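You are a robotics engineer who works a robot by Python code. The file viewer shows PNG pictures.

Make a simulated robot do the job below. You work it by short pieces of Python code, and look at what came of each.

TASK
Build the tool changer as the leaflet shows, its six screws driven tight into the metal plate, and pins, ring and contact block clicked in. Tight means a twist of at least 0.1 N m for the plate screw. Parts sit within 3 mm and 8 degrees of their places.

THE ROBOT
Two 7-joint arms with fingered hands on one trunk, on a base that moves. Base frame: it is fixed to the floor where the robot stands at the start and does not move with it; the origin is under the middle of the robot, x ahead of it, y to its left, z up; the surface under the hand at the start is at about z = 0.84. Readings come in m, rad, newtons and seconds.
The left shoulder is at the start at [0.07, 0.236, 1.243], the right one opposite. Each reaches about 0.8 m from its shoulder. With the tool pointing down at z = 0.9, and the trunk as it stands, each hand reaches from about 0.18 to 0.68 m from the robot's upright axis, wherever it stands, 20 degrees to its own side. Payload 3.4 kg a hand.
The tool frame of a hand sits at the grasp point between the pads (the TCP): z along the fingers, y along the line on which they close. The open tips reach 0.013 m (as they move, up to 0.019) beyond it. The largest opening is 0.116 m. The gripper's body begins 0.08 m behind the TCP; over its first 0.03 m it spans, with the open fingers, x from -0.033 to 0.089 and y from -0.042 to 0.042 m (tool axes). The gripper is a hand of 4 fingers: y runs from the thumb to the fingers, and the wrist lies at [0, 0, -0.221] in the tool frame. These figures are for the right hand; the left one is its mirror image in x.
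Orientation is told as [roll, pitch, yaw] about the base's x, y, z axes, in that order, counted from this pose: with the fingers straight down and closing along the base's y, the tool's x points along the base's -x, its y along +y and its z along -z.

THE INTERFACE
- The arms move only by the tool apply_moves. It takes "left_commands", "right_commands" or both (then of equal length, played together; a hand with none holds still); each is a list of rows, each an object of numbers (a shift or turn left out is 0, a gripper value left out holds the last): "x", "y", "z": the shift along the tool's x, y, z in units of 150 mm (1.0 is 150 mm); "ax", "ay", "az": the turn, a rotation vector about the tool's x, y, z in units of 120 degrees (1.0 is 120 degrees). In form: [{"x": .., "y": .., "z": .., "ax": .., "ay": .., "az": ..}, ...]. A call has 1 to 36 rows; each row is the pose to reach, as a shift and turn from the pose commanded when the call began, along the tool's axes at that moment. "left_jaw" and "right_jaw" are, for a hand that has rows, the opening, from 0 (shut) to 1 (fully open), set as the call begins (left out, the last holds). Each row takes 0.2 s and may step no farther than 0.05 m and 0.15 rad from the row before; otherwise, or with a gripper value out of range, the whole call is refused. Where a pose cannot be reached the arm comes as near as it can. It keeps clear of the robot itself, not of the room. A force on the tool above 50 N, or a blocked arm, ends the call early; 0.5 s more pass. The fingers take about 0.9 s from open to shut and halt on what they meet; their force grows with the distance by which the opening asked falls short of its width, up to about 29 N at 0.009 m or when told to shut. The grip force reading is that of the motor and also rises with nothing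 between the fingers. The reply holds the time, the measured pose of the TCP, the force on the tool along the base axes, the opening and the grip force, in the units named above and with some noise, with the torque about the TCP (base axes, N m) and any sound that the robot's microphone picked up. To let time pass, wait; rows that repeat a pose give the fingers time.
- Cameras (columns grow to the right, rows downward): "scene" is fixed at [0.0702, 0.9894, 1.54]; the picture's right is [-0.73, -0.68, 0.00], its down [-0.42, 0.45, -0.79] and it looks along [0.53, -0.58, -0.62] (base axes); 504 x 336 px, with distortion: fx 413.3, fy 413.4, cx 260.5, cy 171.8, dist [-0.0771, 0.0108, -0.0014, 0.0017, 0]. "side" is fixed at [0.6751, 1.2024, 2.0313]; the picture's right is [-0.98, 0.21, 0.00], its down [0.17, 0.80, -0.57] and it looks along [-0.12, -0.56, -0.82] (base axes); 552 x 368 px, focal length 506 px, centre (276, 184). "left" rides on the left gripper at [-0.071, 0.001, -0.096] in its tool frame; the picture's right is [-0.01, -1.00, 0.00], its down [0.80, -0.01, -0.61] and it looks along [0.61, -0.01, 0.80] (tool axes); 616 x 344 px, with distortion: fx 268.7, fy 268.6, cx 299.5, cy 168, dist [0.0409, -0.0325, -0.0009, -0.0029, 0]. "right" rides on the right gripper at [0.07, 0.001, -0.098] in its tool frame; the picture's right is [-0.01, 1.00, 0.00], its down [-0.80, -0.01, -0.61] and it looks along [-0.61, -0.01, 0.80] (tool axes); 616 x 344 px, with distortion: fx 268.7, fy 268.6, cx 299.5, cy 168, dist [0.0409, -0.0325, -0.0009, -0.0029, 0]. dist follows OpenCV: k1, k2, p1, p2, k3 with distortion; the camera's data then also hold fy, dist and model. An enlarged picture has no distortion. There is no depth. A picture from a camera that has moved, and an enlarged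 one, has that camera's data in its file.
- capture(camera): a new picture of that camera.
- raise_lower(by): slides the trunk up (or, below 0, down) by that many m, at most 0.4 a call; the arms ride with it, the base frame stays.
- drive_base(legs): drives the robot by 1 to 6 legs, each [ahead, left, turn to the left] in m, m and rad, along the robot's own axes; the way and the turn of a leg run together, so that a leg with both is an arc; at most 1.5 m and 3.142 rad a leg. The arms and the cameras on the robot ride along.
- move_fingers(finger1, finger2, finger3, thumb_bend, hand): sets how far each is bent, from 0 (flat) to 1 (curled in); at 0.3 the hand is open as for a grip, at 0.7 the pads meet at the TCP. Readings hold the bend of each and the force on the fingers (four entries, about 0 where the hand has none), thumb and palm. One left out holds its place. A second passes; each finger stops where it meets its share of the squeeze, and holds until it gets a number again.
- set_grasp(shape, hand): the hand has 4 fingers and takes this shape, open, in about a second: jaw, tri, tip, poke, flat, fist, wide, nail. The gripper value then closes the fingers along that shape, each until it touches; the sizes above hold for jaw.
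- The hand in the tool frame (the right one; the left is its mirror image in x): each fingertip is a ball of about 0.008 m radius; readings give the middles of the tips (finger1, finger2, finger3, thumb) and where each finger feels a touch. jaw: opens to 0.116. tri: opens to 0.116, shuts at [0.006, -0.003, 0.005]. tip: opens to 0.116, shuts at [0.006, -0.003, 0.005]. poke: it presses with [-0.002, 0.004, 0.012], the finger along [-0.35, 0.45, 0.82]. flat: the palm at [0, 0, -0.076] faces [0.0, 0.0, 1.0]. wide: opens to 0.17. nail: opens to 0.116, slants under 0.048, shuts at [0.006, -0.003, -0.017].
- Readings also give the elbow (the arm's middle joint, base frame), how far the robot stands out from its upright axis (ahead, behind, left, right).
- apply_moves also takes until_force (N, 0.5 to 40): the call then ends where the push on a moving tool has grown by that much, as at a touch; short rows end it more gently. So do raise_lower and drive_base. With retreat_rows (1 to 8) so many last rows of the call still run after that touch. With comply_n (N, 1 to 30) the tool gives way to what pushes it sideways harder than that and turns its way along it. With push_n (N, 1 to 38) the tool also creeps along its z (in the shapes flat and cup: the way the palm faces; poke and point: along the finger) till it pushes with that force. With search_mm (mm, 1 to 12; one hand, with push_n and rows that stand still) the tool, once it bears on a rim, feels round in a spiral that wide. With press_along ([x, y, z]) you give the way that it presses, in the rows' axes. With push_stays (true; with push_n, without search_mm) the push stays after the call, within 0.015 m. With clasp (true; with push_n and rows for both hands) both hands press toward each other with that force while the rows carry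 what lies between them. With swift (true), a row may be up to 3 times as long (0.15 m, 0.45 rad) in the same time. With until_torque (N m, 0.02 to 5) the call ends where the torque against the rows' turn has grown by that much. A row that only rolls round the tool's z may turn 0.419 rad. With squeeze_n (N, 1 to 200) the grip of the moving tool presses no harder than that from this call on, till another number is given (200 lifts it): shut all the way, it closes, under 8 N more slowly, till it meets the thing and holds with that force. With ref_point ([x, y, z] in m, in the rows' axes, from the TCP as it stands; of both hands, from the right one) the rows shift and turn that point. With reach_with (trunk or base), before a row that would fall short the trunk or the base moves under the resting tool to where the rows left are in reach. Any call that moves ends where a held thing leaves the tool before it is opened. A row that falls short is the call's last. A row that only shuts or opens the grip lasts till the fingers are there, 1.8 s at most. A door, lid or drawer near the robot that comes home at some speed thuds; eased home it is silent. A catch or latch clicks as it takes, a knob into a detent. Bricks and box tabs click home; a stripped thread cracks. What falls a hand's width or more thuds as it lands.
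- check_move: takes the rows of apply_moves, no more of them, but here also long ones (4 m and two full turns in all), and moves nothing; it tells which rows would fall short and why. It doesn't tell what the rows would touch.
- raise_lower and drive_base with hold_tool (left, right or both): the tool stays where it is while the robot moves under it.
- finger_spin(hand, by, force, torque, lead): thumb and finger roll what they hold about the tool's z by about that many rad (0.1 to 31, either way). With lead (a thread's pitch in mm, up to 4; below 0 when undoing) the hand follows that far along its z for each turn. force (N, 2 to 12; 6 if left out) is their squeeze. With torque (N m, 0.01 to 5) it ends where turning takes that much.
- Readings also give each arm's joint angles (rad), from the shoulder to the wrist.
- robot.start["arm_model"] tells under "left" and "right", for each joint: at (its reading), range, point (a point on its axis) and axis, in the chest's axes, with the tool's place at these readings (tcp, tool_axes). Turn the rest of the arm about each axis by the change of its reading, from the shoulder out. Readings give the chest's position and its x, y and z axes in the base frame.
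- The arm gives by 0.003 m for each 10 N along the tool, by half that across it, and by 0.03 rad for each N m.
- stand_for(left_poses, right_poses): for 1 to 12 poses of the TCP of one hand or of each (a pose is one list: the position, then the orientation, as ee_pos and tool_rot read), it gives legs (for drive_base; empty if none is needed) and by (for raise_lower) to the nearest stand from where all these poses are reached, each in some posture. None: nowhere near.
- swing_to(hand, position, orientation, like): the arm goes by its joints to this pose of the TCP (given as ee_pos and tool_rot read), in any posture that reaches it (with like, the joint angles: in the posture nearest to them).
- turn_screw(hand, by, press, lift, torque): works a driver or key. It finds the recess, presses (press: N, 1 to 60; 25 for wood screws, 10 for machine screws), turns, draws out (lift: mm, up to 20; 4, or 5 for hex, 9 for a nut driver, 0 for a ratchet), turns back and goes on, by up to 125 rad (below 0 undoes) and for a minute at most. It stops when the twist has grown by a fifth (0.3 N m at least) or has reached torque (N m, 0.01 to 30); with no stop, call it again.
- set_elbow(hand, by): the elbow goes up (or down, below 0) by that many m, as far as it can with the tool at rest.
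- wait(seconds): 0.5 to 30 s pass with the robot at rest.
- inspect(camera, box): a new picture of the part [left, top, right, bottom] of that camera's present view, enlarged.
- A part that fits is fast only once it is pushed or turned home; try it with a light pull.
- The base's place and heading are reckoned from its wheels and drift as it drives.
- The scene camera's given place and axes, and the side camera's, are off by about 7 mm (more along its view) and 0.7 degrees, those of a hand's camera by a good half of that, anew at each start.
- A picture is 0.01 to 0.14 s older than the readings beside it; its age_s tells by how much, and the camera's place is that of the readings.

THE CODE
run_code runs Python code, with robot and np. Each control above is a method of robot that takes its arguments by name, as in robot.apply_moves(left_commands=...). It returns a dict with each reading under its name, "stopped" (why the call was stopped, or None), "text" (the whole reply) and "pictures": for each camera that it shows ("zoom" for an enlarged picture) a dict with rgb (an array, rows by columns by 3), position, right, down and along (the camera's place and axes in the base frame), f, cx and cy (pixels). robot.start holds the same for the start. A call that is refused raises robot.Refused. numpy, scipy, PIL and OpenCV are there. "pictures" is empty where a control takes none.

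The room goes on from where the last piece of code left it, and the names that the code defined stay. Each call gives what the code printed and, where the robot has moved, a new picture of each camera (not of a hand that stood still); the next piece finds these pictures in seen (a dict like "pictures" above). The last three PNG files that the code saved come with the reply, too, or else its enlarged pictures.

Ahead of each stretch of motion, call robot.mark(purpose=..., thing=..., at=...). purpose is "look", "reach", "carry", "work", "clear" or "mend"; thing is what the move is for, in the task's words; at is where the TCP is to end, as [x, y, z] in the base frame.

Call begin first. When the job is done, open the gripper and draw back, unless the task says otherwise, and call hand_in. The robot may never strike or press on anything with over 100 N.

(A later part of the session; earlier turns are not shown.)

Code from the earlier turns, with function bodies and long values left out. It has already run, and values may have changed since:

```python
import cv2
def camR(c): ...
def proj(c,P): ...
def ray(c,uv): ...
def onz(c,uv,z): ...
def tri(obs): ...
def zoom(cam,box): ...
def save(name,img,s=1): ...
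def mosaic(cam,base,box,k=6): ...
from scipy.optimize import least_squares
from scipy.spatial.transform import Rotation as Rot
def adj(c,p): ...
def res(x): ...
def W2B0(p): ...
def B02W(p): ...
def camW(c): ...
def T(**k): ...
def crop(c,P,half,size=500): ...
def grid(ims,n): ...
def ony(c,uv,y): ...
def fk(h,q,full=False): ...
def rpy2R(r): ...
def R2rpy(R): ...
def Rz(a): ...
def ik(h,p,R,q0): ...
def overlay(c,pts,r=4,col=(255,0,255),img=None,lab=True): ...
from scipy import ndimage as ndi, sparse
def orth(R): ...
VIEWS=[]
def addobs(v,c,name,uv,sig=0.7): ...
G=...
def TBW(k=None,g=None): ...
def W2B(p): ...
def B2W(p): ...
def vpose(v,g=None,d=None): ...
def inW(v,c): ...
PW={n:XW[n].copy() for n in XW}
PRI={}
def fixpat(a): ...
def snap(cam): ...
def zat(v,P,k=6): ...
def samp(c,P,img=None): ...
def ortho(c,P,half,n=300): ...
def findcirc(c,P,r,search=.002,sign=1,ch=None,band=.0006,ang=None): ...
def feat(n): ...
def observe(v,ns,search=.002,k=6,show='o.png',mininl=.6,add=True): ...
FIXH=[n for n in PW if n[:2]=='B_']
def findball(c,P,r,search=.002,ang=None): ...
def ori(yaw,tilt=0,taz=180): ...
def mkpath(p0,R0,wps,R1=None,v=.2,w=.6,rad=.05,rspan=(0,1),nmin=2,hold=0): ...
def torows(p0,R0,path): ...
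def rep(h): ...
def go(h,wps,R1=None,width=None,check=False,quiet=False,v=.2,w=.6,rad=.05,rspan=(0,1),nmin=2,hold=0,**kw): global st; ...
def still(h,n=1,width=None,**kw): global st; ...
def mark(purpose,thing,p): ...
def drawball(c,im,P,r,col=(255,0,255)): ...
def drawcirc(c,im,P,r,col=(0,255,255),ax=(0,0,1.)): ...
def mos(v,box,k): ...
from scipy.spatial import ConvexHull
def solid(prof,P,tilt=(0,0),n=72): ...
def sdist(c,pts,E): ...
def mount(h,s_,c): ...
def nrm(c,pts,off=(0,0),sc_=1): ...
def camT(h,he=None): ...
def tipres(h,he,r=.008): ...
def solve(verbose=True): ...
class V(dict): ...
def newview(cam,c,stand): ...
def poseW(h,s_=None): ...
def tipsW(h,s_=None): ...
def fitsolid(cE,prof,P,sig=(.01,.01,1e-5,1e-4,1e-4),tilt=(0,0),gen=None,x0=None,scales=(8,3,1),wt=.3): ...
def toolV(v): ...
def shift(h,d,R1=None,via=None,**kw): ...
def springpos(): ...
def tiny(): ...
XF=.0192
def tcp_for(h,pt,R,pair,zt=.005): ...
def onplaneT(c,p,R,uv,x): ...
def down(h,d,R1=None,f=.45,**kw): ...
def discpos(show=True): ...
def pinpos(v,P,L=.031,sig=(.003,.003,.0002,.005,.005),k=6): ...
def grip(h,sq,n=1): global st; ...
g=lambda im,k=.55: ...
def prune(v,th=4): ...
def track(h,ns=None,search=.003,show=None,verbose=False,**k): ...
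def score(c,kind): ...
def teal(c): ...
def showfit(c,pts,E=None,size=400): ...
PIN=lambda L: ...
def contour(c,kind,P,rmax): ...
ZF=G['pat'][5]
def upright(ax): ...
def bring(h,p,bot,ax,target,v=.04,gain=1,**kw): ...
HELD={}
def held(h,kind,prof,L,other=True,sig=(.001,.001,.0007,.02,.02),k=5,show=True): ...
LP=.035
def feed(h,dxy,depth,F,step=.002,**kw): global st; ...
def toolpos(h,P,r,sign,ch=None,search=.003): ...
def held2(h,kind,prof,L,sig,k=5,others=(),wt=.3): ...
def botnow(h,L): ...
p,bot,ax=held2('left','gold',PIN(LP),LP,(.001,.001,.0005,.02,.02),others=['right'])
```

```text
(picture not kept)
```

```python
def handsph(h,w):
    S=[]; yt=w/2+.008; yk=.0455+(yt-.0195)*.62; zk=-.035-max(0,yt-.03)*.25
    for x_ in(XF,-XF):
        for s_ in(1,-1):
            for t in np.linspace(0,1,8): S.append((x_,s_*(yt+(yk-yt)*t),.0043+(zk-.0043)*t,.0085+.0025*t))
            for t in np.linspace(0,1,5): S.append((x_,s_*(yk+(.033-yk)*t),zk+(-.08-zk)*t,.0115))
    for x_ in(-.02,0,.02):
        for y_ in(-.029,0,.029):
            for z_ in(-.09,-.11): S.append((x_,y_,z_,.015))
    S+=[(-.043,0,-.105,.017),(-.043,0,-.125,.017),(.076,0,-.104,.017),(.08,0,-.115,.015),(.055,0,-.122,.013),(0,0,-.15,.038),(0,0,-.18,.04),(0,0,-.221,.058)]
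    S=np.array(S)
    if h=='left': S[:,0]*=-1
    return S
def sdbox(P,lo,hi):
    q=np.maximum(np.array(lo)-P,P-np.array(hi)); return np.linalg.norm(np.maximum(q,0),axis=-1)+np.minimum(q.max(-1),0)
def sdcyl(P,c,r,z0,z1):
    q=np.stack([np.hypot(P[...,0]-c[0],P[...,1]-c[1])-r,np.maximum(z0-P[...,2],P[...,2]-z1)],-1); return np.linalg.norm(np.maximum(q,0),axis=-1)+np.minimum(q.max(-1),0)
a_=(PW['lf_BL']+PW['lf_BR'])/2; b_=(PW['lf_TL']+PW['lf_TR'])/2; print(PW['lf_BL'],PW['lf_BR'],PW['lf_TL'],PW['lf_TR'],PW['blue'],PW['yellow'],PW['ring'])
e1=b_-a_; e1[1]=0; LL=np.linalg.norm(e1); e1/=LL; RL=np.array([e1,[0,1,0],np.cross(e1,[0,1.,0])])
OBS={'leaflet':lambda P:sdbox((P-[a_[0],0,a_[2]])@RL.T,[0,PW['lf_BR'][1]-.001,-.004],[LL,PW['lf_BL'][1]+.001,.004]),
 'table':lambda P:sdbox(P,[-.17,-.52,.8],[.43,.52,.8408]),'fixture':lambda P:sdbox(P,[-.055,-.065,.84],[.055,.065,ZF]),'rails':lambda P:sdbox(P,[-.076,-.066,.84],[.076,.066,.882]),
 'rod':lambda P:sdcyl(P,(0,0),.008,.9,.9472),'pinR':lambda P:np.minimum(sdcyl(P,(0,-.054),.005,.9,.926),sdcyl(P,(0,-.054),.003,.9,.933)),'pinL':lambda P:np.minimum(sdcyl(P,(0,.054),.005,.9,.926),sdcyl(P,(0,.054),.003,.9,.933)),
 'block':lambda P:sdbox(P,[.175,-.365,.84],[.245,-.174,.91]),'blue':lambda P:sdbox(P,PW['blue']-[.021,.021,.135],PW['blue']+[.021,.021,0]),'yellow':lambda P:sdcyl(P,PW['yellow'],.015,.93,PW['yellow'][2]),
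 'stray':lambda P:sdbox(P,[-.106,-.241,.84],[-.034,-.139,.853]),'screws':lambda P:sdbox(P,[-.091,-.227,.84],[-.048,-.152,.863]),'utray':lambda P:sdbox(P,[-.106,.129,.84],[-.014,.271,.8485]),
 'balls':lambda P:sdbox(P,[-.089,.146,.84],[-.076,.255,.857]),'brL':lambda P:sdbox(P,[-.014,.065,.84],[.014,.099,.872]),
 'plate':lambda P:sdbox(P,[-.095,-.425,.84],[.016,-.294,.864]),'cb':lambda P:sdbox(P,[.15,.335,.84],[.17,.372,.866]),'ring':lambda P:sdcyl(P,PW['ring'],.021,.84,.853),
 'leftbench':lambda P:sdbox(P,[.1,.6,.7],[.4,.9,1.05])}
for n in('b1','b2','b3','b4'): OBS[n]=lambda P,c=PW[n].copy():sdcyl(P,c,.007,.84,c[2])
def clearance(h,path,w,skip=(),extra=None,lim=.02):
    S=handsph(h,w)
    if extra is not None: S=np.vstack([S,extra])
    dense=[path[0]]
    for (a,Ra),(b,Rb) in zip(path[:-1],path[1:]): dense+=[(a+(b-a)*t,Ra if t<.5 else Rb) for t in(.25,.5,.75,1)]
    P=np.array([p+S[:,:3]@R.T for p,R in dense]); out={}
    for n,f in OBS.items():
        if n in skip: continue
        d=f(P)-S[:,3]; i,j=np.unravel_index(d.argmin(),d.shape)
        if d[i,j]<lim: out[n]=(round(float(d[i,j])*1000,1),round(i/(len(dense)-1+1e-9),2).item() if hasattr(round(i/(len(dense)-1+1e-9),2),'item') else round(i/(len(dense)-1+1e-9),2),int(S[j,2]*1000))
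    print('  clearance',out); return out
def plan(h,wps,R1,wd,skip=(),extra=None,**k):
    p0,R0=poseW(h); path=mkpath(p0,R0,wps,R1,**k); clearance(h,[(p0,R0)]+path,wd,skip,extra)
    print('  ',len(path),'rows',robot.check_move(**{h+'_commands':torows(p0,R0,path)})['text'].split('\n')[0])
def want(h,pair,z): return np.array([XF*(1 if pair=='cam' else -1)*(1 if h=='right' else -1),.0005 if h=='left' else -.0004,z])
mark('clear','pin',[.019,.064,.97])
still('left',1,width=.026)
p,R=poseW('left'); R1=ori(-60); wt_=want('left','cam',0); tgt=PW['b2']-R1@wt_
wp=[p+[0,0,.06],tgt+[-.01,-.015,.1],tgt+[0,0,.025]]
plan('left',wp+[tgt],R1,.026,rad=.04,rspan=(.2,.65))
for hole,pair,yw,h in (((-.022,.031),'cam',-5,'left'),((.022,.031),'far',5,'left'),((.022,-.031),'far',-5,'left'),((-.022,-.031),'far',5,'right')):
    for w in(.012,.022):
        Rr=ori(yw); t_=np.r_[hole,ZF+.013]-Rr@want(h,pair,0); clearance(h,[(t_+[0,0,.05],Rr),(t_+[0,0,.025],Rr),(t_,Rr)],w)
tiny()
```

```text
[0.1225 0.2857 0.8456] [ 0.1214 -0.1332  0.8449] [0.272  0.2848 1.1036] [ 0.2707 -0.1345  1.1032] [ 0.208  -0.227   1.0652] [ 0.2121 -0.3099  1.0353] [0.29   0.3476 0.8506]
left t 81.5 W [ 18.2  63.9 922.5] rpy [-0.88  0.56 29.84] F [-0.7  0.6 -0.2] T [ 0.01 -0.   -0.02] w 0.027 ff [0.0, 0.1, 0.1, 0.0, 0.0, 0.1] stop None
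   tips [[-19.2, 20.8, 3.1], [18.8, 20.6, 3.6], [18.3, -20.9, 4.2], [-19.6, -21.3, 4.0]] q [1.117, 0.372, -1.422, 1.815, -1.984, 1.625, 0.361] elbow [-0.06  0.37  1.13] chest z 1.2468
   > left_mean force: [0.68, 0.73, -1.05]
   > right_mean force: [0.2, 0.15, -0.07]
   > left joints allow a turn about the tool's z of: [3.316, -2.967]
  clearance {'leaflet': (6.3, 1.0, -35), 'table': (8.5, 1.0, 4), 'fixture': (2.5, 0.0, 4), 'rod': (11.0, 0.0, -29), 'pinL': (7.0, 0.0, 4), 'b2': (5.0, 0.92, 4)}
   36 rows every row is in reach
  clearance {'fixture': (0.2, 1.0, 4), 'rod': (6.7, 0.87, -18), 'pinL': (6.0, 1.0, -6)}
  clearance {'fixture': (0.2, 1.0, 4), 'rod': (7.1, 0.75, -12), 'pinL': (5.8, 1.0, -6)}
  clearance {'fixture': (0.2, 1.0, 4), 'rod': (6.7, 0.87, -18), 'pinL': (6.0, 1.0, -6)}
  clearance {'fixture': (0.2, 1.0, 4), 'rod': (7.1, 0.75, -12), 'pinL': (5.8, 1.0, -6)}
  clearance {'fixture': (0.2, 1.0, 4), 'rod': (6.7, 0.87, -18), 'pinR': (5.9, 1.0, -6)}
  clearance {'fixture': (0.2, 1.0, 4), 'rod': (7.1, 0.75, -12), 'pinR': (5.9, 1.0, -6)}
  clearance {'fixture': (0.2, 1.0, 4), 'rod': (6.7, 0.87, -18), 'pinR': (6.0, 1.0, -6)}
  clearance {'fixture': (0.2, 1.0, 4), 'rod': (7.1, 0.75, -12), 'pinR': (5.8, 1.0, -6)}
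at 82 s; pictures: scene, left, side, t.png
```

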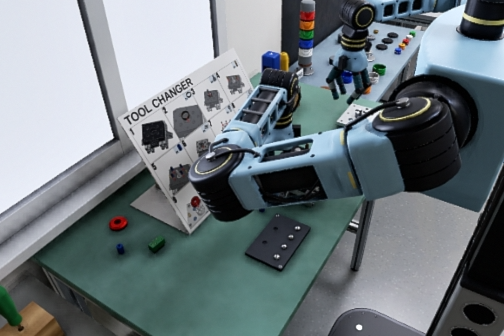

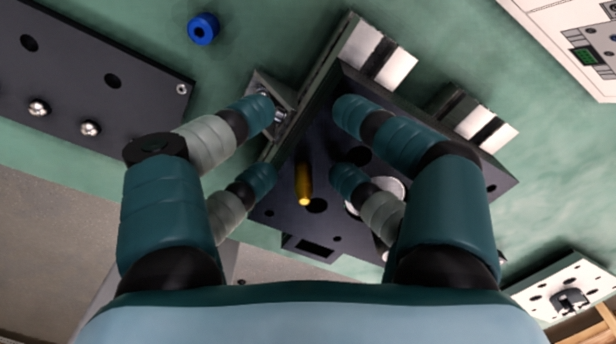

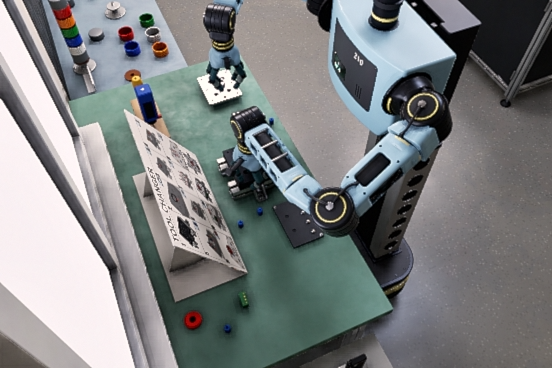

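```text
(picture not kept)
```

```python
def mkpath(p0,R0,wps,R1=None,v=.2,w=.7,rad=.05,rspan=(0,1),nmin=2,hold=0):
    P=[np.array(p0)]+[np.array(x,float) for x in wps]; pts=[P[0]]
    for i in range(1,len(P)-1):
        a,b,c=P[i-1],P[i],P[i+1]; la,lc=np.linalg.norm(a-b)+1e-9,np.linalg.norm(c-b)+1e-9
        ra=min(rad,la*(.7 if i==1 else .5)); rc=min(rad,lc*(.7 if i==len(P)-2 else .5))
        A=b+(a-b)/la*ra;C=b+(c-b)/lc*rc
        pts+=[(1-t)**2*A+2*t*(1-t)*b+t*t*C for t in np.linspace(0,1,15)]
    pts=np.array(pts+[P[-1]]); S=np.r_[0,np.cumsum(np.linalg.norm(np.diff(pts,axis=0),axis=1)+1e-12)]
    rv=np.zeros(3) if R1 is None else Rot.from_matrix(R1@R0.T).as_rotvec()
    s=np.linspace(0,1,501); f=np.clip((s-rspan[0])/(rspan[1]-rspan[0]),0,1)
    dt=np.maximum(np.diff(s)*S[-1]/v,np.diff(f)*np.linalg.norm(rv)/w)+1e-9; T=np.r_[0,np.cumsum(dt)]
    ta,tb=.35,.6; n=min(36-hold,max(nmin,int(np.ceil((T[-1]+(ta+tb)/2*min(1,T[-1]/.5))/.2)))); Tt=n*.2
    t=np.linspace(0,Tt,801); vel=np.minimum(1,np.minimum(t/ta,(Tt-t)/tb)); u=np.cumsum(vel); u=(u-u[0])/(u[-1]-u[0])
    sk=np.interp(np.interp(np.arange(1,n+1)*.2,t,u)*T[-1],T,s)
    pp=np.stack([np.interp(sk*S[-1],S,pts[:,k]) for k in range(3)],1); fk_=np.interp(sk,s,f)
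    out=[(p,Rot.from_rotvec(rv*k).as_matrix()@R0) for p,k in zip(pp,fk_)]
    return out+[out[-1]]*hold
_go=go
def go(h,wps,R1=None,w=.7,**k): return _go(h,wps,R1,w=w,**k)
for yw in(-20,-30,-40,-50):
    Rr=ori(yw); t_=PW['b2']-Rr@wt_; print(yw,end=''); clearance('left',[(t_+[0,0,.03],Rr),(t_,Rr)],.026,skip=('b2','table'))
R1=ori(-35); tgt=PW['b2']-R1@wt_
wp=[p+[0,0,.05],tgt+[-.01,-.01,.10],tgt+[0,0,.025]]
plan('left',wp+[tgt],R1,.026,rad=.04,rspan=(.15,.75))
```

```text
-20  clearance {'leaflet': (18.1, 1.0, 4), 'b1': (3.2, 1.0, -6)}
-30  clearance {'leaflet': (15.2, 1.0, 4), 'b1': (4.2, 1.0, -6)}
-40  clearance {'leaflet': (12.6, 1.0, 4), 'b1': (8.7, 1.0, -12)}
-50  clearance {'leaflet': (10.3, 1.0, -35), 'b1': (14.8, 1.0, -12)}
  clearance {'leaflet': (13.9, 1.0, 4), 'table': (8.5, 1.0, 4), 'fixture': (2.5, 0.0, 4), 'rod': (11.0, 0.0, -29), 'pinL': (7.0, 0.0, 4), 'b1': (6.2, 1.0, -6), 'b2': (5.0, 0.96, 4)}
   13 rows every row is in reach
at 82 s; pictures: scene, side
```

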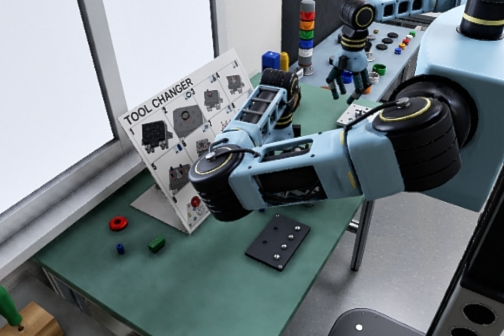

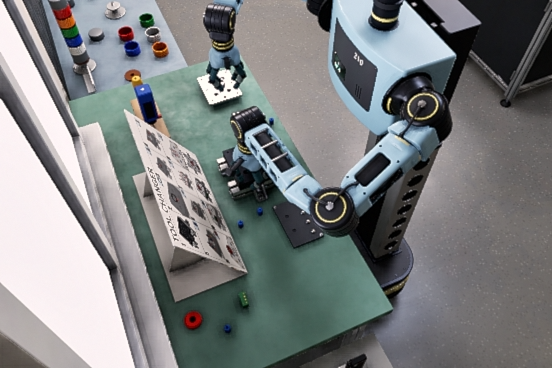

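```python
def pickround(h,P,wt_,r,sign,ch,tol=.0011):
    t,R=toolpos(h,P,r,sign,ch); down(h,R@(t-wt_),v=.07,quiet=True)
    t,R=toolpos(h,P,r,sign,ch); e=t-wt_
    if np.hypot(e[0],e[1]*.7)>tol or abs(e[2])>.0015:
        shift(h,R@e,quiet=True); t,R=toolpos(h,P,r,sign,ch)
    return t
R1=ori(-45); wt_=want('left','cam',-.0005); tgt=PW['b2']-R1@wt_
mark('reach','bushing',tgt)
go('left',[p+[0,0,.05],tgt+[-.01,-.01,.10],tgt+[0,0,.025]],R1,rad=.04,rspan=(.15,.75),quiet=True)
vl,p,R=track('left',FIXH+['b1','b2'])
t=pickround('left',PW['b2'],wt_,.0026,1,2)
BUSH=[(.0055,0),(.007,-.0015),(.007,-.021),(.006,-.022)]; LB=.022
vl,p,R=track('left',FIXH+['b1','b2'])
c=zat(vl,PW['b2']-[0,0,.01],5); E=contour(c,'blue',PW['b2']-[0,0,.01],.018)
gb=lambda x:solid([(x[5]-.0015,0),(x[5],-.0015),(x[5],-x[6]+.001),(x[5]-.001,-x[6])],x[:3],x[3:5])
x,q=fitsolid([(c,E)],None,None,sig=(.001,.001,.0001,.001,.001,.0005,.001),x0=np.r_[PW['b2'],0,0,.007,.022],gen=gb); print(x*1000,q,R.T@(x[:3]-p))
save('a.png',showfit(c,gb(x),E))
```

```text
seen left 1 [ 73.3  164.28 889.29] [ -0.14  -0.22 -45.  ] d [-0.2  0.4  0.1  0.1  0.   0. ]
  part in tool [-20.3  -0.9  27.2] r 2.66 inl 0.64
  part in tool [-17.1   1.7  -0.2] r 2.68 inl 0.57
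  part in tool [-20.8   0.   -3.1] r 2.62 inl 0.56
  seen left 0 [ 73.   164.13 858.92] [ -0.02  -0.17 -44.98] d [0. 0. 0. 0. 0. 0.]
[ 87.6325 149.7694 862.0577   0.1433  -0.1524   6.9753  22.0699] [1.0] [-0.0205  0.0002 -0.0031]
at 87 s; pictures: scene, left, side, a.png
```

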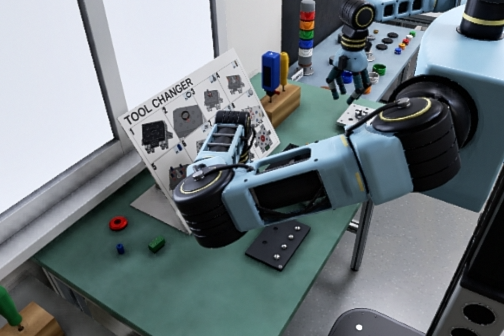

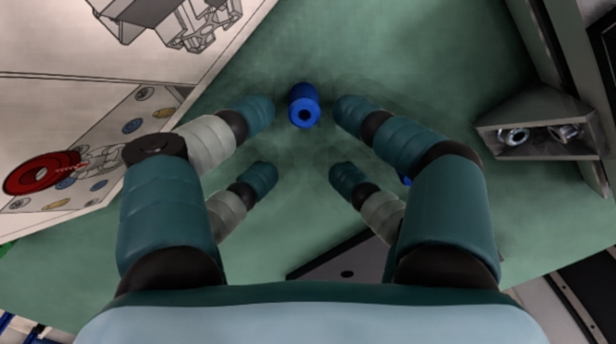

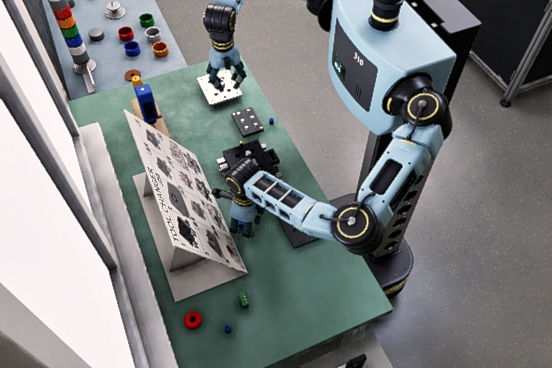

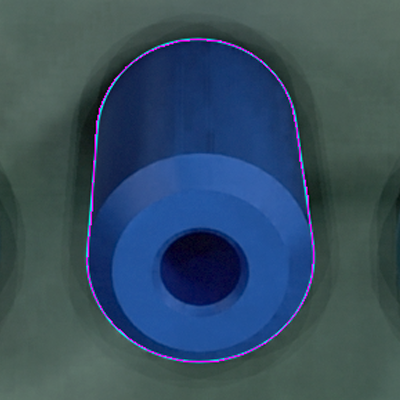

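```python
BUSH=[(.0055,0),(.007,-.0015),(.007,-.021),(.006,-.022)]
def toolfit(h,P,kind,prof,L,k=5,sig=(.003,.003,.002,.002,.002),show=True):
    v=snap(h); p,R=toolV(v); P=np.asarray(P); c=zat(v,P-[0,0,L/2],k); rm=max(r for r,z in prof); E=contour(c,kind,P-[0,0,L/2],np.hypot(L/2,rm)+.005)
    x,q=fitsolid([(c,E)],prof,P,sig=sig,scales=(20,5,1.5,.8)); t=R.T@(x[:3]-p); print('  part in tool',np.round(t*1000,1),'W',np.round(x[:3]*1000,1),q)
    if show: save('a.png',showfit(c,solid(prof,x[:3],x[3:]),E,300))
    return t,R
t,R=toolfit('left',PW['b2'],'blue',BUSH,LB)
```

```text
part in tool [-20.4   0.2  -2.8] W [ 87.6 149.8 861.8] [1.0]
at 87 s; pictures: a.png
```

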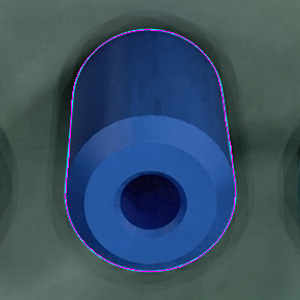

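```python
def liftcarry(h,hole,yw,pair,name,via=None,zc=.985,hov=.012):
    p,R=poseW(h); R1=ori(yw); tgt=np.r_[hole,ZF+hov]-R1@(HELD['top']+[0,0,LB])
    wp=[p+[0,0,.05]]+(via or [])+[np.r_[tgt[:2],zc],tgt]
    OBS.pop(name,None); plan(h,wp,R1,.012,extra=[np.r_[HELD['top']+[0,0,LB-.006],.008]],rad=.03,rspan=(.15,.75),skip=('table',))
    return wp,R1
grip('left',9)
t,R=toolfit('left',PW['b2'],'blue',BUSH,LB,sig=(.002,.002,.0007,.03,.03))
HELD.update(top=t,ax=np.array([0,0,-1.]))
wp,R1=liftcarry('left',(-.022,.031),-5,'cam','b2',via=[[.05,.14,.985]])
```

```text
left t 88.7 W [ 73.1 164.1 858.9] rpy [ -0.02  -0.16 -44.98] F [-0.6  0.6 -0.9] T [-0.01  0.    0.02] w 0.0059 ff [7.1, 0.0, 0.0, 0.0, 6.9, 0.1] stop None
   tips [[-19.4, 14.2, 4.2], [18.9, 4.9, 4.8], [19.3, -6.1, 4.5], [-18.8, -10.8, 3.6]] q [1.129, 0.599, -1.538, 1.695, -1.965, 1.398, -1.22] elbow [-0.08  0.43  1.14] chest z 1.2468
   > left_mean force: [-0.16, 0.13, -0.01]
   > left_touch: [[-0.0192, 0.0081, 0.0036], -, -, [-0.0196, -0.0054, 0.0037]]
   > right_mean force: [0.06, 0.48, -0.07]
  part in tool [-21.    2.1  -3.9] W [ 89.4 150.8 862.9] [0.64]
  clearance {'leaflet': (13.7, 0.0, -35), 'fixture': (10.0, 1.0, 12), 'rod': (9.1, 1.0, -12), 'pinL': (12.5, 1.0, -1), 'b1': (15.1, 0.0, -18)}
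   11 rows every row is in reach
at 89 s; pictures: scene, left, side, a.png
```

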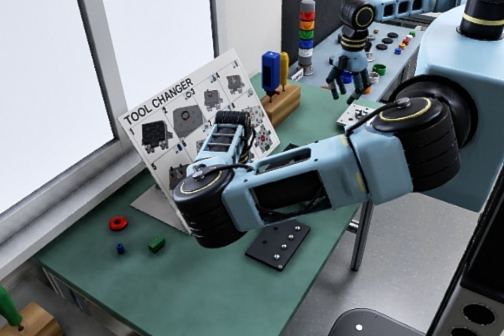

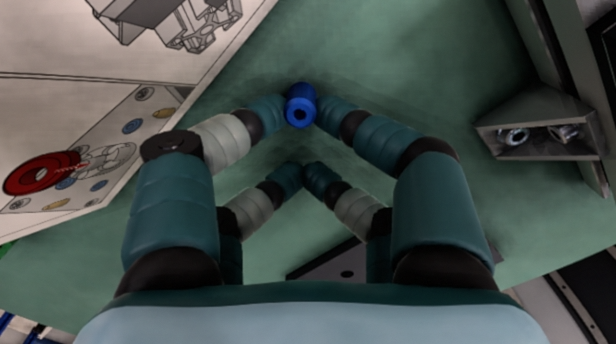

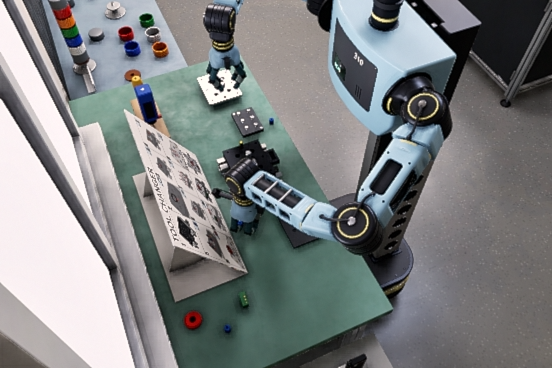

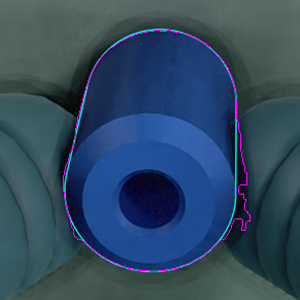

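```python
_score=score
def score(c,kind): return _score(c,kind)-(.06 if kind=='blue' else 0)
mark('carry','bushing',wp[-1]-[0,0,.018])
go('left',wp,R1,v=.17,rad=.03,rspan=(.15,.75),quiet=True)
p,bot,ax=held('left','blue',BUSH,LB,sig=(.002,.002,.001,.08,.08))
```

```text
seen left 2 [-42.97  29.9  938.68] [ 0.09  0.17 -5.16] d [ 0.1  0.1 -0.7  0.7 -0.1 -0.2]
  seen right 10 [ -28.99 -226.37  998.71] [-0.1  -0.08 80.19] d [ 0.2  0.3 -0.4 -0.4 -0.1 -0.2]
top [-22.11  29.62 941.77] bot [-21.65  29.24 919.78] lean deg [-1.2  1. ] [0.79, 0.38] tool top [-20.8   1.6  -3.2] ax [ 0.025  0.017 -1.   ]
at 92 s; pictures: scene, left, side, a.png
```

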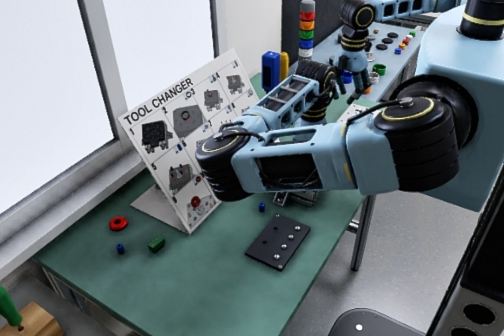

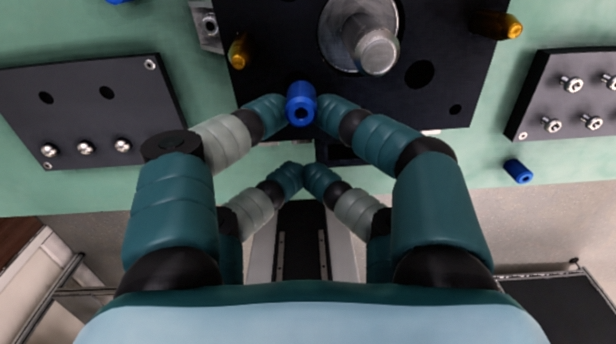

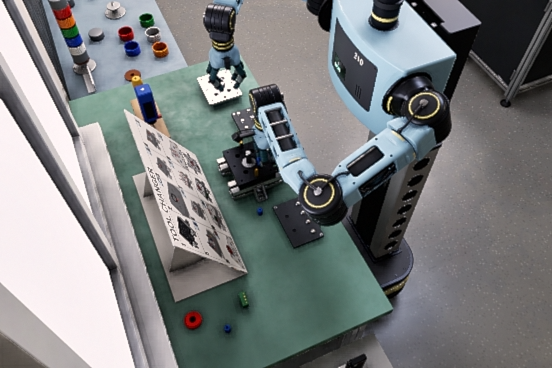

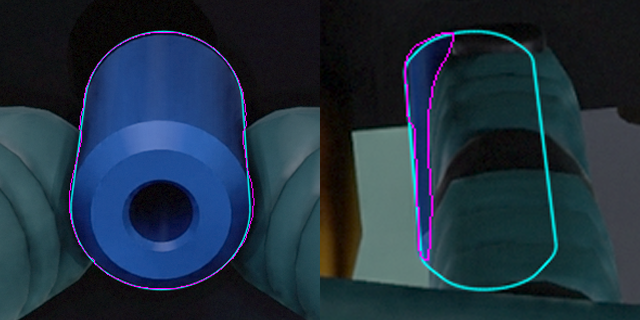

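```python
_feat=feat
def feat(n):
    if n in('H1','H2'): return .0054,1
    if n in('tR','tL'): return .0026,-1
    return _feat(n)
PW['H1']=np.r_[PW['pin1'][:2],.8479];PW['H2']=np.r_[PW['pin2'][:2],.8479];PW['tR']=np.array([0,-.054,ZF+.025]);PW['tL']=np.array([0,.054,ZF+.025])
for n in('H1','H2','tR','tL'): PRI[n]=(PW[n].copy(),np.array([.0004,.0004,.0005]))
FIXH=[n for n in FIXH if n not in('B_pR','B_pL','B_c')]+['U_FR','U_NL','T_FR','T_NL','H1','H2','tR','tL','b4']
v=snap('left'); observe(v,FIXH,search=.003,show='b.png',add=False,mininl=.5)
p,bot,ax=held('left','blue',BUSH,LB,sig=(.002,.002,.001,.08,.08),show=False)
```

```text
left B_sNR(-0.5,-0.5 r3.27 i1.0) B_bNR(-0.4,-0.3 r7.42 i1.0) U_FR(-0.2,0.7 r3.34 i0.7) U_NL(-1.3,1.7 r3.51 i0.8) T_NL(-1.0,-1.4 r3.06 i0.9) H1(-0.9,1.8 r5.35 i1.0) H2(-0.9,2.1 r5.35 i1.0) tL(-1.9,-0.5 r2.70 i0.7) b4(-1.0,-1.1 r2.44 i1.0)
  seen left 9 [-43.03  29.78 938.15] [ 0.01  0.15 -5.18] d [ 0.  -0.  -1.1 -0.7 -0.6 -0.6]
  seen right 13 [ -28.88 -226.36  998.53] [-0.08 -0.1  80.21] d [ 0.2  0.3 -0.5 -0.1  0.2  0. ]
top [-22.03  29.47 941.36] bot [-21.67  29.08 919.37] lean deg [-0.95  1.02] [0.82, 0.43] tool top [-20.9   1.6  -3.3] ax [ 0.021  0.016 -1.   ]
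at 92 s; pictures: b.png
```

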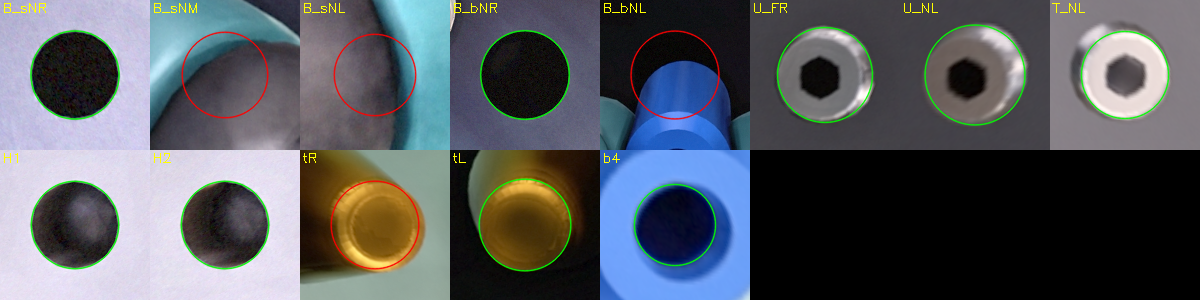

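```python
for v in VIEWS[-3:]:
    for n in('U_FR','U_NL','T_FR','T_NL','tR','tL'): v['obs'].pop(n,None)
FIXH=[n for n in FIXH if n not in('U_FR','U_NL','T_FR','T_NL','tR','tL')]
bring('left',p,bot,ax,[-.022,.031,ZF+.0025],quiet=True)
p,bot,ax=held('left','blue',BUSH,LB,sig=(.0005,.0005,.0003,.01,.01))
```

```text
shift [-0.   1.6 -9.1]
  seen left 5 [-43.27  30.75 929.  ] [ 0.9  0.7 -5.2] d [-0.1 -0.1 -0.  -0.5 -1.1  0.2]
  seen right 11 [ -28.87 -226.29  998.62] [-0.08 -0.08 80.19] d [ 0.2  0.2 -0.4 -0.3  0.2  0. ]
top [-22.11  30.35 932.27] bot [-21.98  30.33 910.27] lean deg [-0.34  0.04] [0.83, 0.43] tool top [-21.1   1.6  -3.5] ax [ 0.018  0.016 -1.   ]
at 93 s; pictures: scene, left, side, a.png
```

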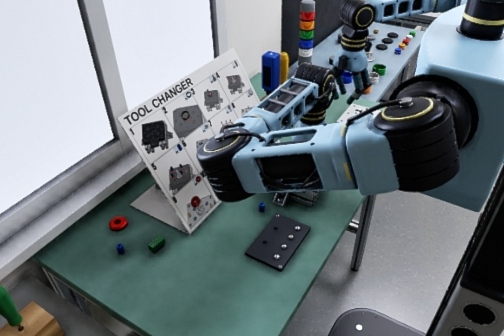

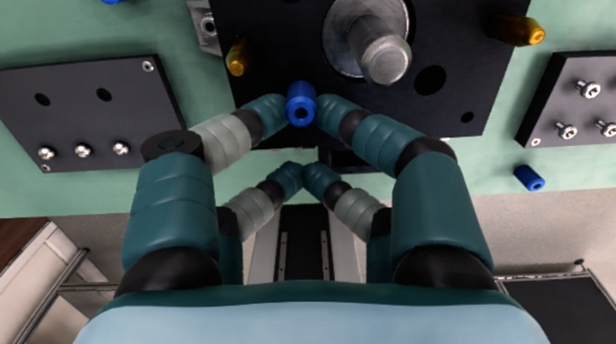

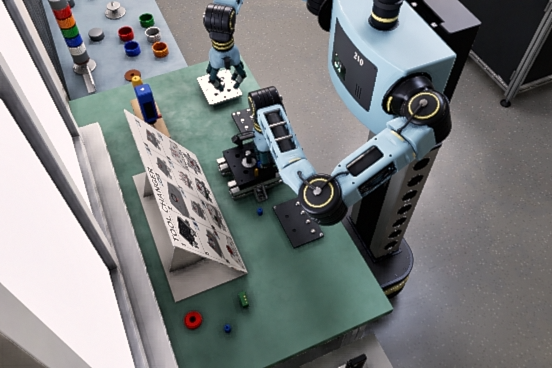

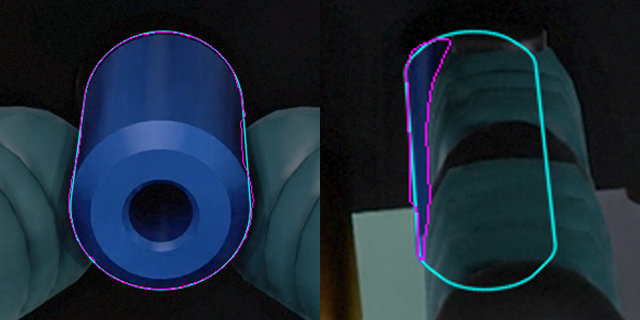

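```python
feed('left',[-.022,.031]-bot[:2],.0072,3); p,bot=botnow('left',LB); tiny()
```

```text
left t 93.9 W [-44.2  30.5 921.7] rpy [ 0.79  0.76 -5.17] F [-0.8  0.1 -0.2] T [-0.02  0.   -0.01] w 0.0049 ff [8.2, 0.0, 0.0, 0.1, 7.9, 0.0] stop None
   tips [[-18.8, 12.9, 4.4], [18.9, 4.9, 4.8], [19.3, -6.1, 4.5], [-18.8, -10.8, 3.6]] q [1.164, 0.257, -1.538, 1.894, -1.957, 1.639, -0.026] elbow [-0.05  0.33  1.14] chest z 1.2468
   > left_touch: [[-0.0189, 0.0078, 0.0036], -, -, [-0.0196, -0.0068, 0.0051]]
   > left joints allow a turn about the tool's z of: [2.967, -3.142]
  seen left 5 [-42.61  31.5  922.18] [ 0.79  0.77 -5.2 ] d [ 1.3  1.3  0.4  0.1  0.3 -0.5]
  bottom [-21.34  31.05 903.43]
at 94 s; pictures: scene, left, side, t.png
```

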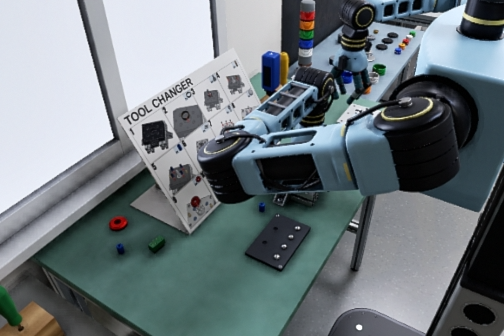

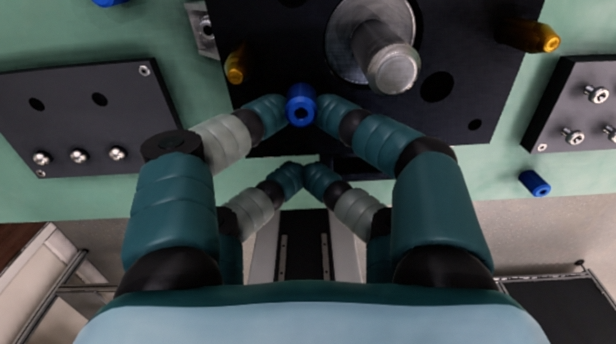

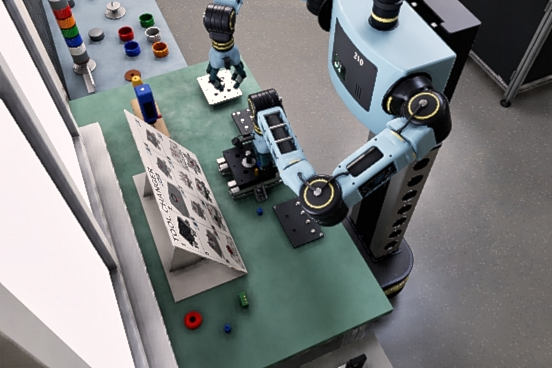

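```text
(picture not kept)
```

```python
mark('clear','bushing',[-.043,.031,.97])
still('left',1,width=.026)
FIXH.remove('B_bNL')
vl,p,R=track('left')
c=zat(vl,[-.022,.031,ZF+.008],5); E=contour(c,'blue',[-.022,.031,ZF+.008],.017)
gb=lambda x:solid([(.0055,0),(.007,-.0015),(.007,ZF-x[2])],x[:3],x[3:5])
x,q=fitsolid([(c,E)],None,None,sig=(.0003,.0003,.005,.01,.01),x0=[-.022,.031,ZF+.013,0,0],gen=gb,scales=(20,5,1.5)); print(x*1000,q,'protrudes',(x[2]-ZF)*1000)
save('a.png',showfit(c,gb(x),E,300))
```

```text
left t 95.0 W [-44.2  30.5 921.7] rpy [ 0.8   0.71 -5.19] F [-0.4 -0.4 -0.1] T [-0.01  0.01 -0.01] w 0.0264 ff [0.1, 0.1, 0.0, 0.0, 0.0, 0.0] stop None
   tips [[-18.8, 21.2, 4.6], [19.6, 21.3, 3.8], [18.9, -20.6, 3.8], [-19.0, -21.2, 4.8]] q [1.164, 0.257, -1.538, 1.895, -1.957, 1.639, -0.026] elbow [-0.05  0.33  1.14] chest z 1.2468
   > left_mean force: [0.03, -0.04, -0.01]
   > right_mean force: [-0.12, -0.07, -0.25]
   > left joints allow a turn about the tool's z of: [2.967, -3.142]
  seen left 6 [-42.66  31.49 922.16] [ 0.8   0.73 -5.21] d [ 1.2  1.3  0.5  0.   0.3 -0.4]
[-21.976   30.9161 921.2325  -3.6965   7.4406] [0.81] protrudes 13.857957196426685
at 95 s; pictures: scene, left, side, a.png
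```

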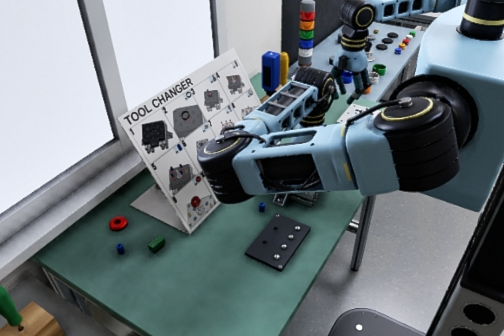

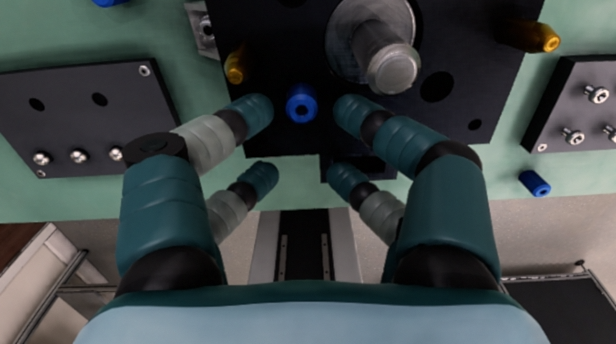

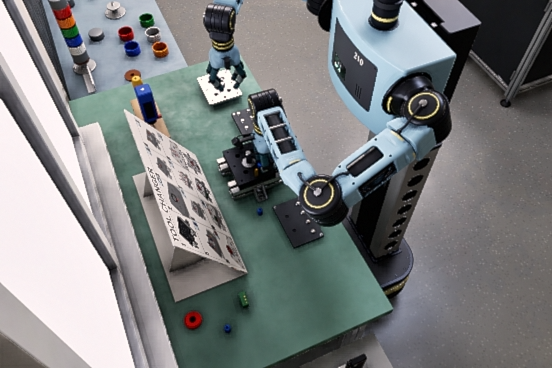

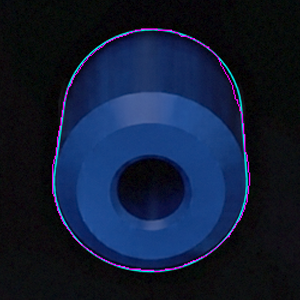

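```python
def addbush(n,hole): OBS[n]=lambda P,c=np.array(hole):sdcyl(P,c,.007,.9,ZF+.014)
addbush('bNL',(-.022,.031)); ZF=G['pat'][5]
def pickbush(h,name,pair,yw,wps,zt=-.001,**k):
    R1=ori(yw); wt_=want(h,pair,zt); tgt=PW[name]-R1@wt_
    wp=wps+[tgt+[0,0,.022]]
    plan(h,wp+[tgt],R1,.026,skip=(name,'table'),**k)
    return R1,wt_,tgt,wp
def godown(h,name,wt_):
    t,R=toolfit(h,PW[name],'blue',BUSH,LB); down(h,R@(t-wt_),v=.07,quiet=True)
    t,R=toolfit(h,PW[name],'blue',BUSH,LB); e=t-wt_
    if abs(e[0])>.0014 or abs(e[1])>.002 or abs(e[2])>.0022:
        shift(h,R@e*.8,quiet=True); t,R=toolfit(h,PW[name],'blue',BUSH,LB)
    return t
p,R=poseW('left')
R1,wt_,tgt,wp=pickbush('left','b1','far',5,[p+[0,0,.065],[.04,.135,.975]],rad=.035,rspan=(.15,.75)); tiny()
```

```text
clearance {'fixture': (1.1, 0.0, 4), 'rails': (13.5, 1.0, -35), 'rod': (10.1, 0.12, -6), 'pinL': (8.6, 0.0, -6), 'brL': (3.4, 1.0, -12), 'bNL': (3.3, 0.0, 4)}
   10 rows every row is in reach
at 95 s; pictures: scene, side, t.png
```

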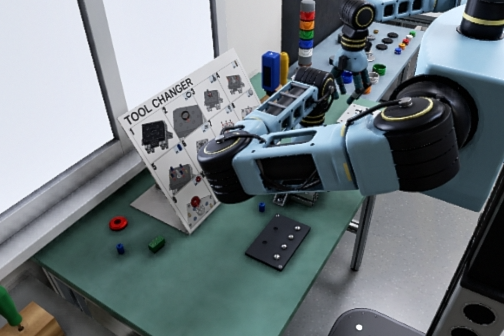

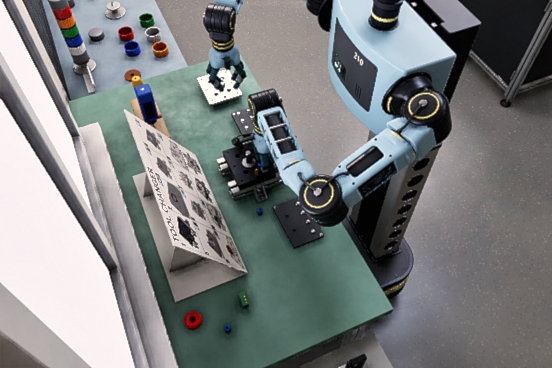

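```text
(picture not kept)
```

```python
R1,wt_,tgt,wp=pickbush('left','b1','far',18,[p+[0,0,.065],[.04,.135,.975]],rad=.035,rspan=(.15,.75))
mark('reach','bushing',tgt)
go('left',wp,R1,rad=.035,rspan=(.15,.75),quiet=True)
t=godown('left','b1',wt_)
grip('left',9)
t,R=toolfit('left',PW['b1'],'blue',BUSH,LB,sig=(.002,.002,.002,.03,.03))
HELD.update(top=t,ax=np.array([0,0,-1.]))
wp,R1=liftcarry('left',(.022,.031),5,'far','b1',via=[[.042,.13,.98]],zc=.975)
```

```text
clearance {'fixture': (1.1, 0.0, 4), 'rails': (15.3, 1.0, -35), 'rod': (10.1, 0.12, -6), 'pinL': (8.6, 0.0, -6), 'brL': (10.7, 1.0, -12), 'bNL': (3.3, 0.0, 4)}
   10 rows every row is in reach
  part in tool [19.4 -0.7 19.4] W [ 24.6 133.6 862.8] [0.8]
  part in tool [17.8 -0.   0. ] W [ 24.7 134.9 863.8] [0.73]
left t 100.2 W [ 42.2 140.5 863.8] rpy [ 0.11  0.27 18.22] F [-0.2  0.1  0.3] T [ 0.02 -0.01 -0.03] w 0.001 ff [0.0, 8.9, 8.9, 0.0, 0.0, 0.0] stop None
   tips [[-19.5, 6.6, 3.9], [20.4, 11.3, 4.8], [18.3, -11.5, 5.0], [-18.7, -5.2, 3.9]] q [1.063, 0.567, -1.491, 1.782, -2.028, 1.471, -0.019] elbow [-0.08  0.42  1.13] chest z 1.2468
   > left_mean force: [-0.03, -0.06, 0.0]
   > left_touch: [-, [0.0189, 0.0076, 0.0047], [0.0197, -0.0072, 0.0051], -]
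   > right_mean force: [-0.12, 0.12, 0.05]
   > left joints allow a turn about the tool's z of: [2.967, -3.491]
  part in tool [19.5  0.1  0.8] W [ 23.6 134.5 863. ] [0.63]
  clearance {'fixture': (10.0, 1.0, 16), 'rod': (8.7, 1.0, -6), 'pinL': (12.1, 1.0, 4), 'brL': (12.0, 0.0, -12)}
   9 rows every row is in reach
at 100 s; pictures: scene, left, side, a.png
```

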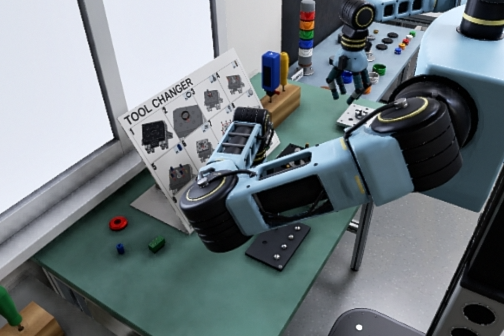

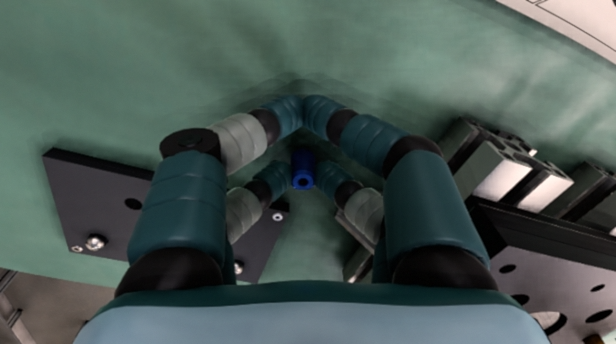

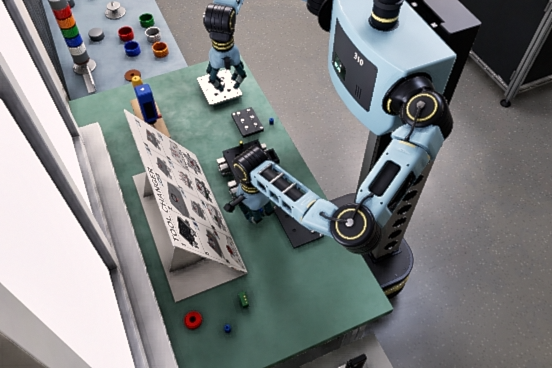

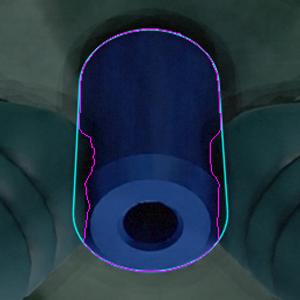

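```python
mark('carry','bushing',wp[-1]-[0,0,.018])
go('left',wp,R1,v=.17,rad=.03,rspan=(.15,.75),quiet=True)
HELD['top']=np.array([.019,0,.0002])
p,bot,ax=held('left','blue',BUSH,LB,sig=(.002,.002,.001,.05,.05))
```

```text
seen left 4 [ 40.8   30.03 940.69] [ 0.12 -0.12  4.81] d [ 0.   0.4  0.2 -0.   0.3 -0.5]
  seen right 11 [ -28.89 -226.37  998.57] [-0.07 -0.09 80.19] d [ 0.2  0.2 -0.4 -0.2  0.2  0.1]
top [ 20.43  28.55 939.76] bot [ 22.57  28.78 917.87] lean deg [-5.58 -0.58] [0.47, 0.27] tool top [20.4  0.2  0.9] ax [ 0.096  0.    -0.995]
at 103 s; pictures: scene, left, side, a.png
```

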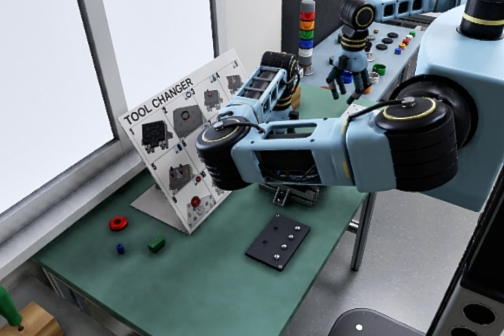

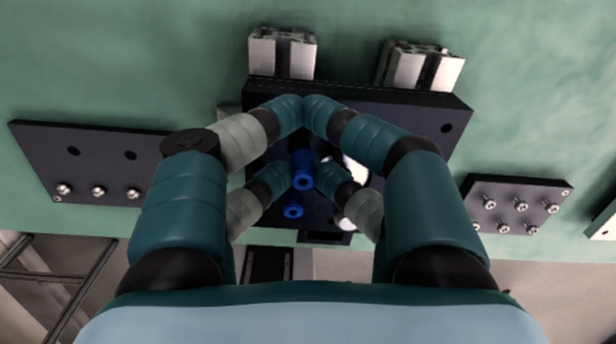

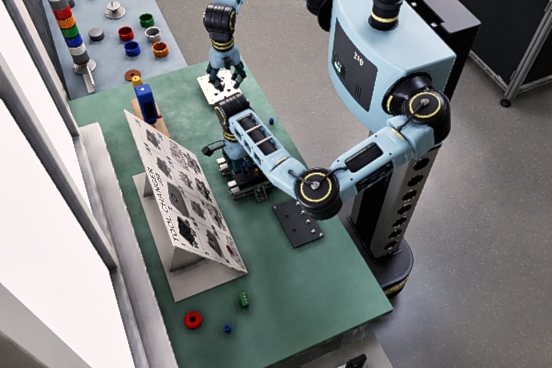

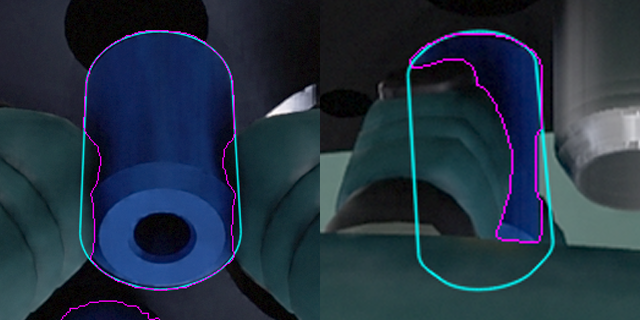

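```python
def edgesnear(c,pts,w,n=160,thr=.6):
    q=proj(c,pts); h=q[ConvexHull(q).vertices]; h=np.vstack([h,h[:1]]); S=np.r_[0,np.cumsum(np.linalg.norm(np.diff(h,axis=0),axis=1))]
    s=np.linspace(0,S[-1],n,endpoint=False); f=lambda s:np.c_[np.interp(s%S[-1],S,h[:,0]),np.interp(s%S[-1],S,h[:,1])]
    P=f(s); T=f(s+3)-f(s-3); T/=np.linalg.norm(T,axis=1,keepdims=True); N=np.c_[T[:,1],-T[:,0]]
    if '_g' not in c: c['_g']=cv2.GaussianBlur((255*(c['rgb']/255.)**.6).astype(np.float32),(0,0),.7)
    t=np.arange(-w-1,w+1.01,.25); pr=0
    for o_ in(-2,-1,0,1,2):
        U=((P+T*o_)[:,None]+N[:,None]*t[None,:,None]).astype(np.float32); pr=pr+cv2.remap(c['_g'],U[...,0],U[...,1],cv2.INTER_CUBIC,borderMode=cv2.BORDER_REPLICATE)/5
    gr=np.linalg.norm(ndi.gaussian_filter1d(pr,2.5,axis=1,order=1,mode='nearest'),axis=2)*4
    k=gr.argmax(1); ok=(k>3)&(k<len(t)-4)&(gr.max(1)>thr*3)
    H,W=c['rgb'].shape[:2]; ok&=(P[:,0]>2)&(P[:,1]>2)&(P[:,0]<W-3)&(P[:,1]<H-3)
    return (P+N*t[k][:,None])[ok]
def edgefit(items,x0,sig,ws=(10,5,3),wt=.5):
    x0=np.array(x0,float); sig=np.array(sig); y=np.zeros(len(sig))
    for w in ws:
        Es=[edgesnear(c,f(x0+y*sig),w) for c,f in items]
        for fs in(w/3,.6):
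            def res(y):
                d=np.concatenate([sdist(c,f(x0+y*sig),E) for (c,f),E in zip(items,Es) if len(E)]); return np.r_[np.sign(d)*fs*np.sqrt(np.log1p((d/fs)**2))*wt/.6,y]
            y=least_squares(res,y,x_scale='jac').x
    x=x0+y*sig; return x,Es,[int((abs(sdist(c,f(x),E))<.8).sum()) if len(E) else 0 for (c,f),E in zip(items,Es)]
def showedge(items,Es,x,size=330):
    ims=[]
    for c in {id(c):c for c,f in items}.values():
        im=g(c['rgb'],.6); Q=[]
        for (cc,f),E in zip(items,Es):
            if cc is not c: continue
            q=proj(c,f(x)); Q.append(q); h=q[ConvexHull(q).vertices]; cv2.polylines(im,[np.round(h*16).astype(np.int32)],True,(0,255,255),1,cv2.LINE_AA,4)
            if len(E):
                for e,d in zip(E,sdist(c,f(x),E)): cv2.circle(im,(int(round(e[0])),int(round(e[1]))),1,(255,0,255) if abs(d)>.8 else (255,255,0),-1)
        q=np.vstack(Q); ce=(q.max(0)+q.min(0))/2; hf=(q.max(0)-q.min(0)).max()*.6
        ims.append(cv2.warpAffine(im,np.array([[size/2/hf,0,size/2-ce[0]*size/2/hf],[0,size/2/hf,size/2-ce[1]*size/2/hf]]),(size,size),flags=cv2.INTER_AREA))
    save('a.png',np.hstack(ims))
def rev(prof): return lambda x:solid(prof,x[:3],x[3:5])
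def bheld(h,other=True,sig=(.002,.002,.001,.05,.05),ws=(12,6,3),fresh=True):
    v,p,R=track(h); vo=track('right' if h=='left' else 'left',search=.002)[0] if other is True else (snap(other) if other else None); p,R=toolV(v)
    top=p+R@HELD['top']; ax=R@HELD['ax']; c=zat(v,top-ax*.011,6)
    items=[(c,rev(BUSH)),(c,rev([(.0055,0)]))]
    if vo is not None: items.append((zat(vo,top-ax*.011,6),rev(BUSH)))
    x,Es,q=edgefit(items,np.r_[top,-ax[1],ax[0]],sig,ws); showedge(items,Es,x)
    ax=Rot.from_rotvec([x[3],x[4],0]).apply([0,0,1.]); bot=x[:3]-ax*LB; HELD.update(top=R.T@(x[:3]-p),ax=R.T@ax)
    print('top',np.round(x[:3]*1000,2),'bot',np.round(bot*1000,2),'lean deg',np.round(np.degrees(ax[:2]),2),q,'tool top',np.round(HELD['top']*1000,1),'ax',np.round(HELD['ax'],3)); return p,bot,ax
HELD.update(top=np.array([.0195,.0002,0]),ax=np.array([.02,0,-1.]))
p,bot,ax=bheld('left')
```

```text
seen left 4 [ 40.81  30.08 940.68] [ 0.11 -0.11  4.82] d [ 0.1  0.5  0.2 -0.3  0.5 -0.3]
  seen right 11 [ -28.92 -226.39  998.55] [-0.08 -0.1  80.19] d [ 0.2  0.2 -0.4 -0.1  0.1  0. ]
top [ 21.73  28.61 940.26] bot [ 22.2   28.77 918.27] lean deg [-1.21 -0.41] [105, 74, 66] tool top [19.1  0.1  0.4] ax [ 0.02  -0.004 -1.   ]
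at 103 s; pictures: a.png
```

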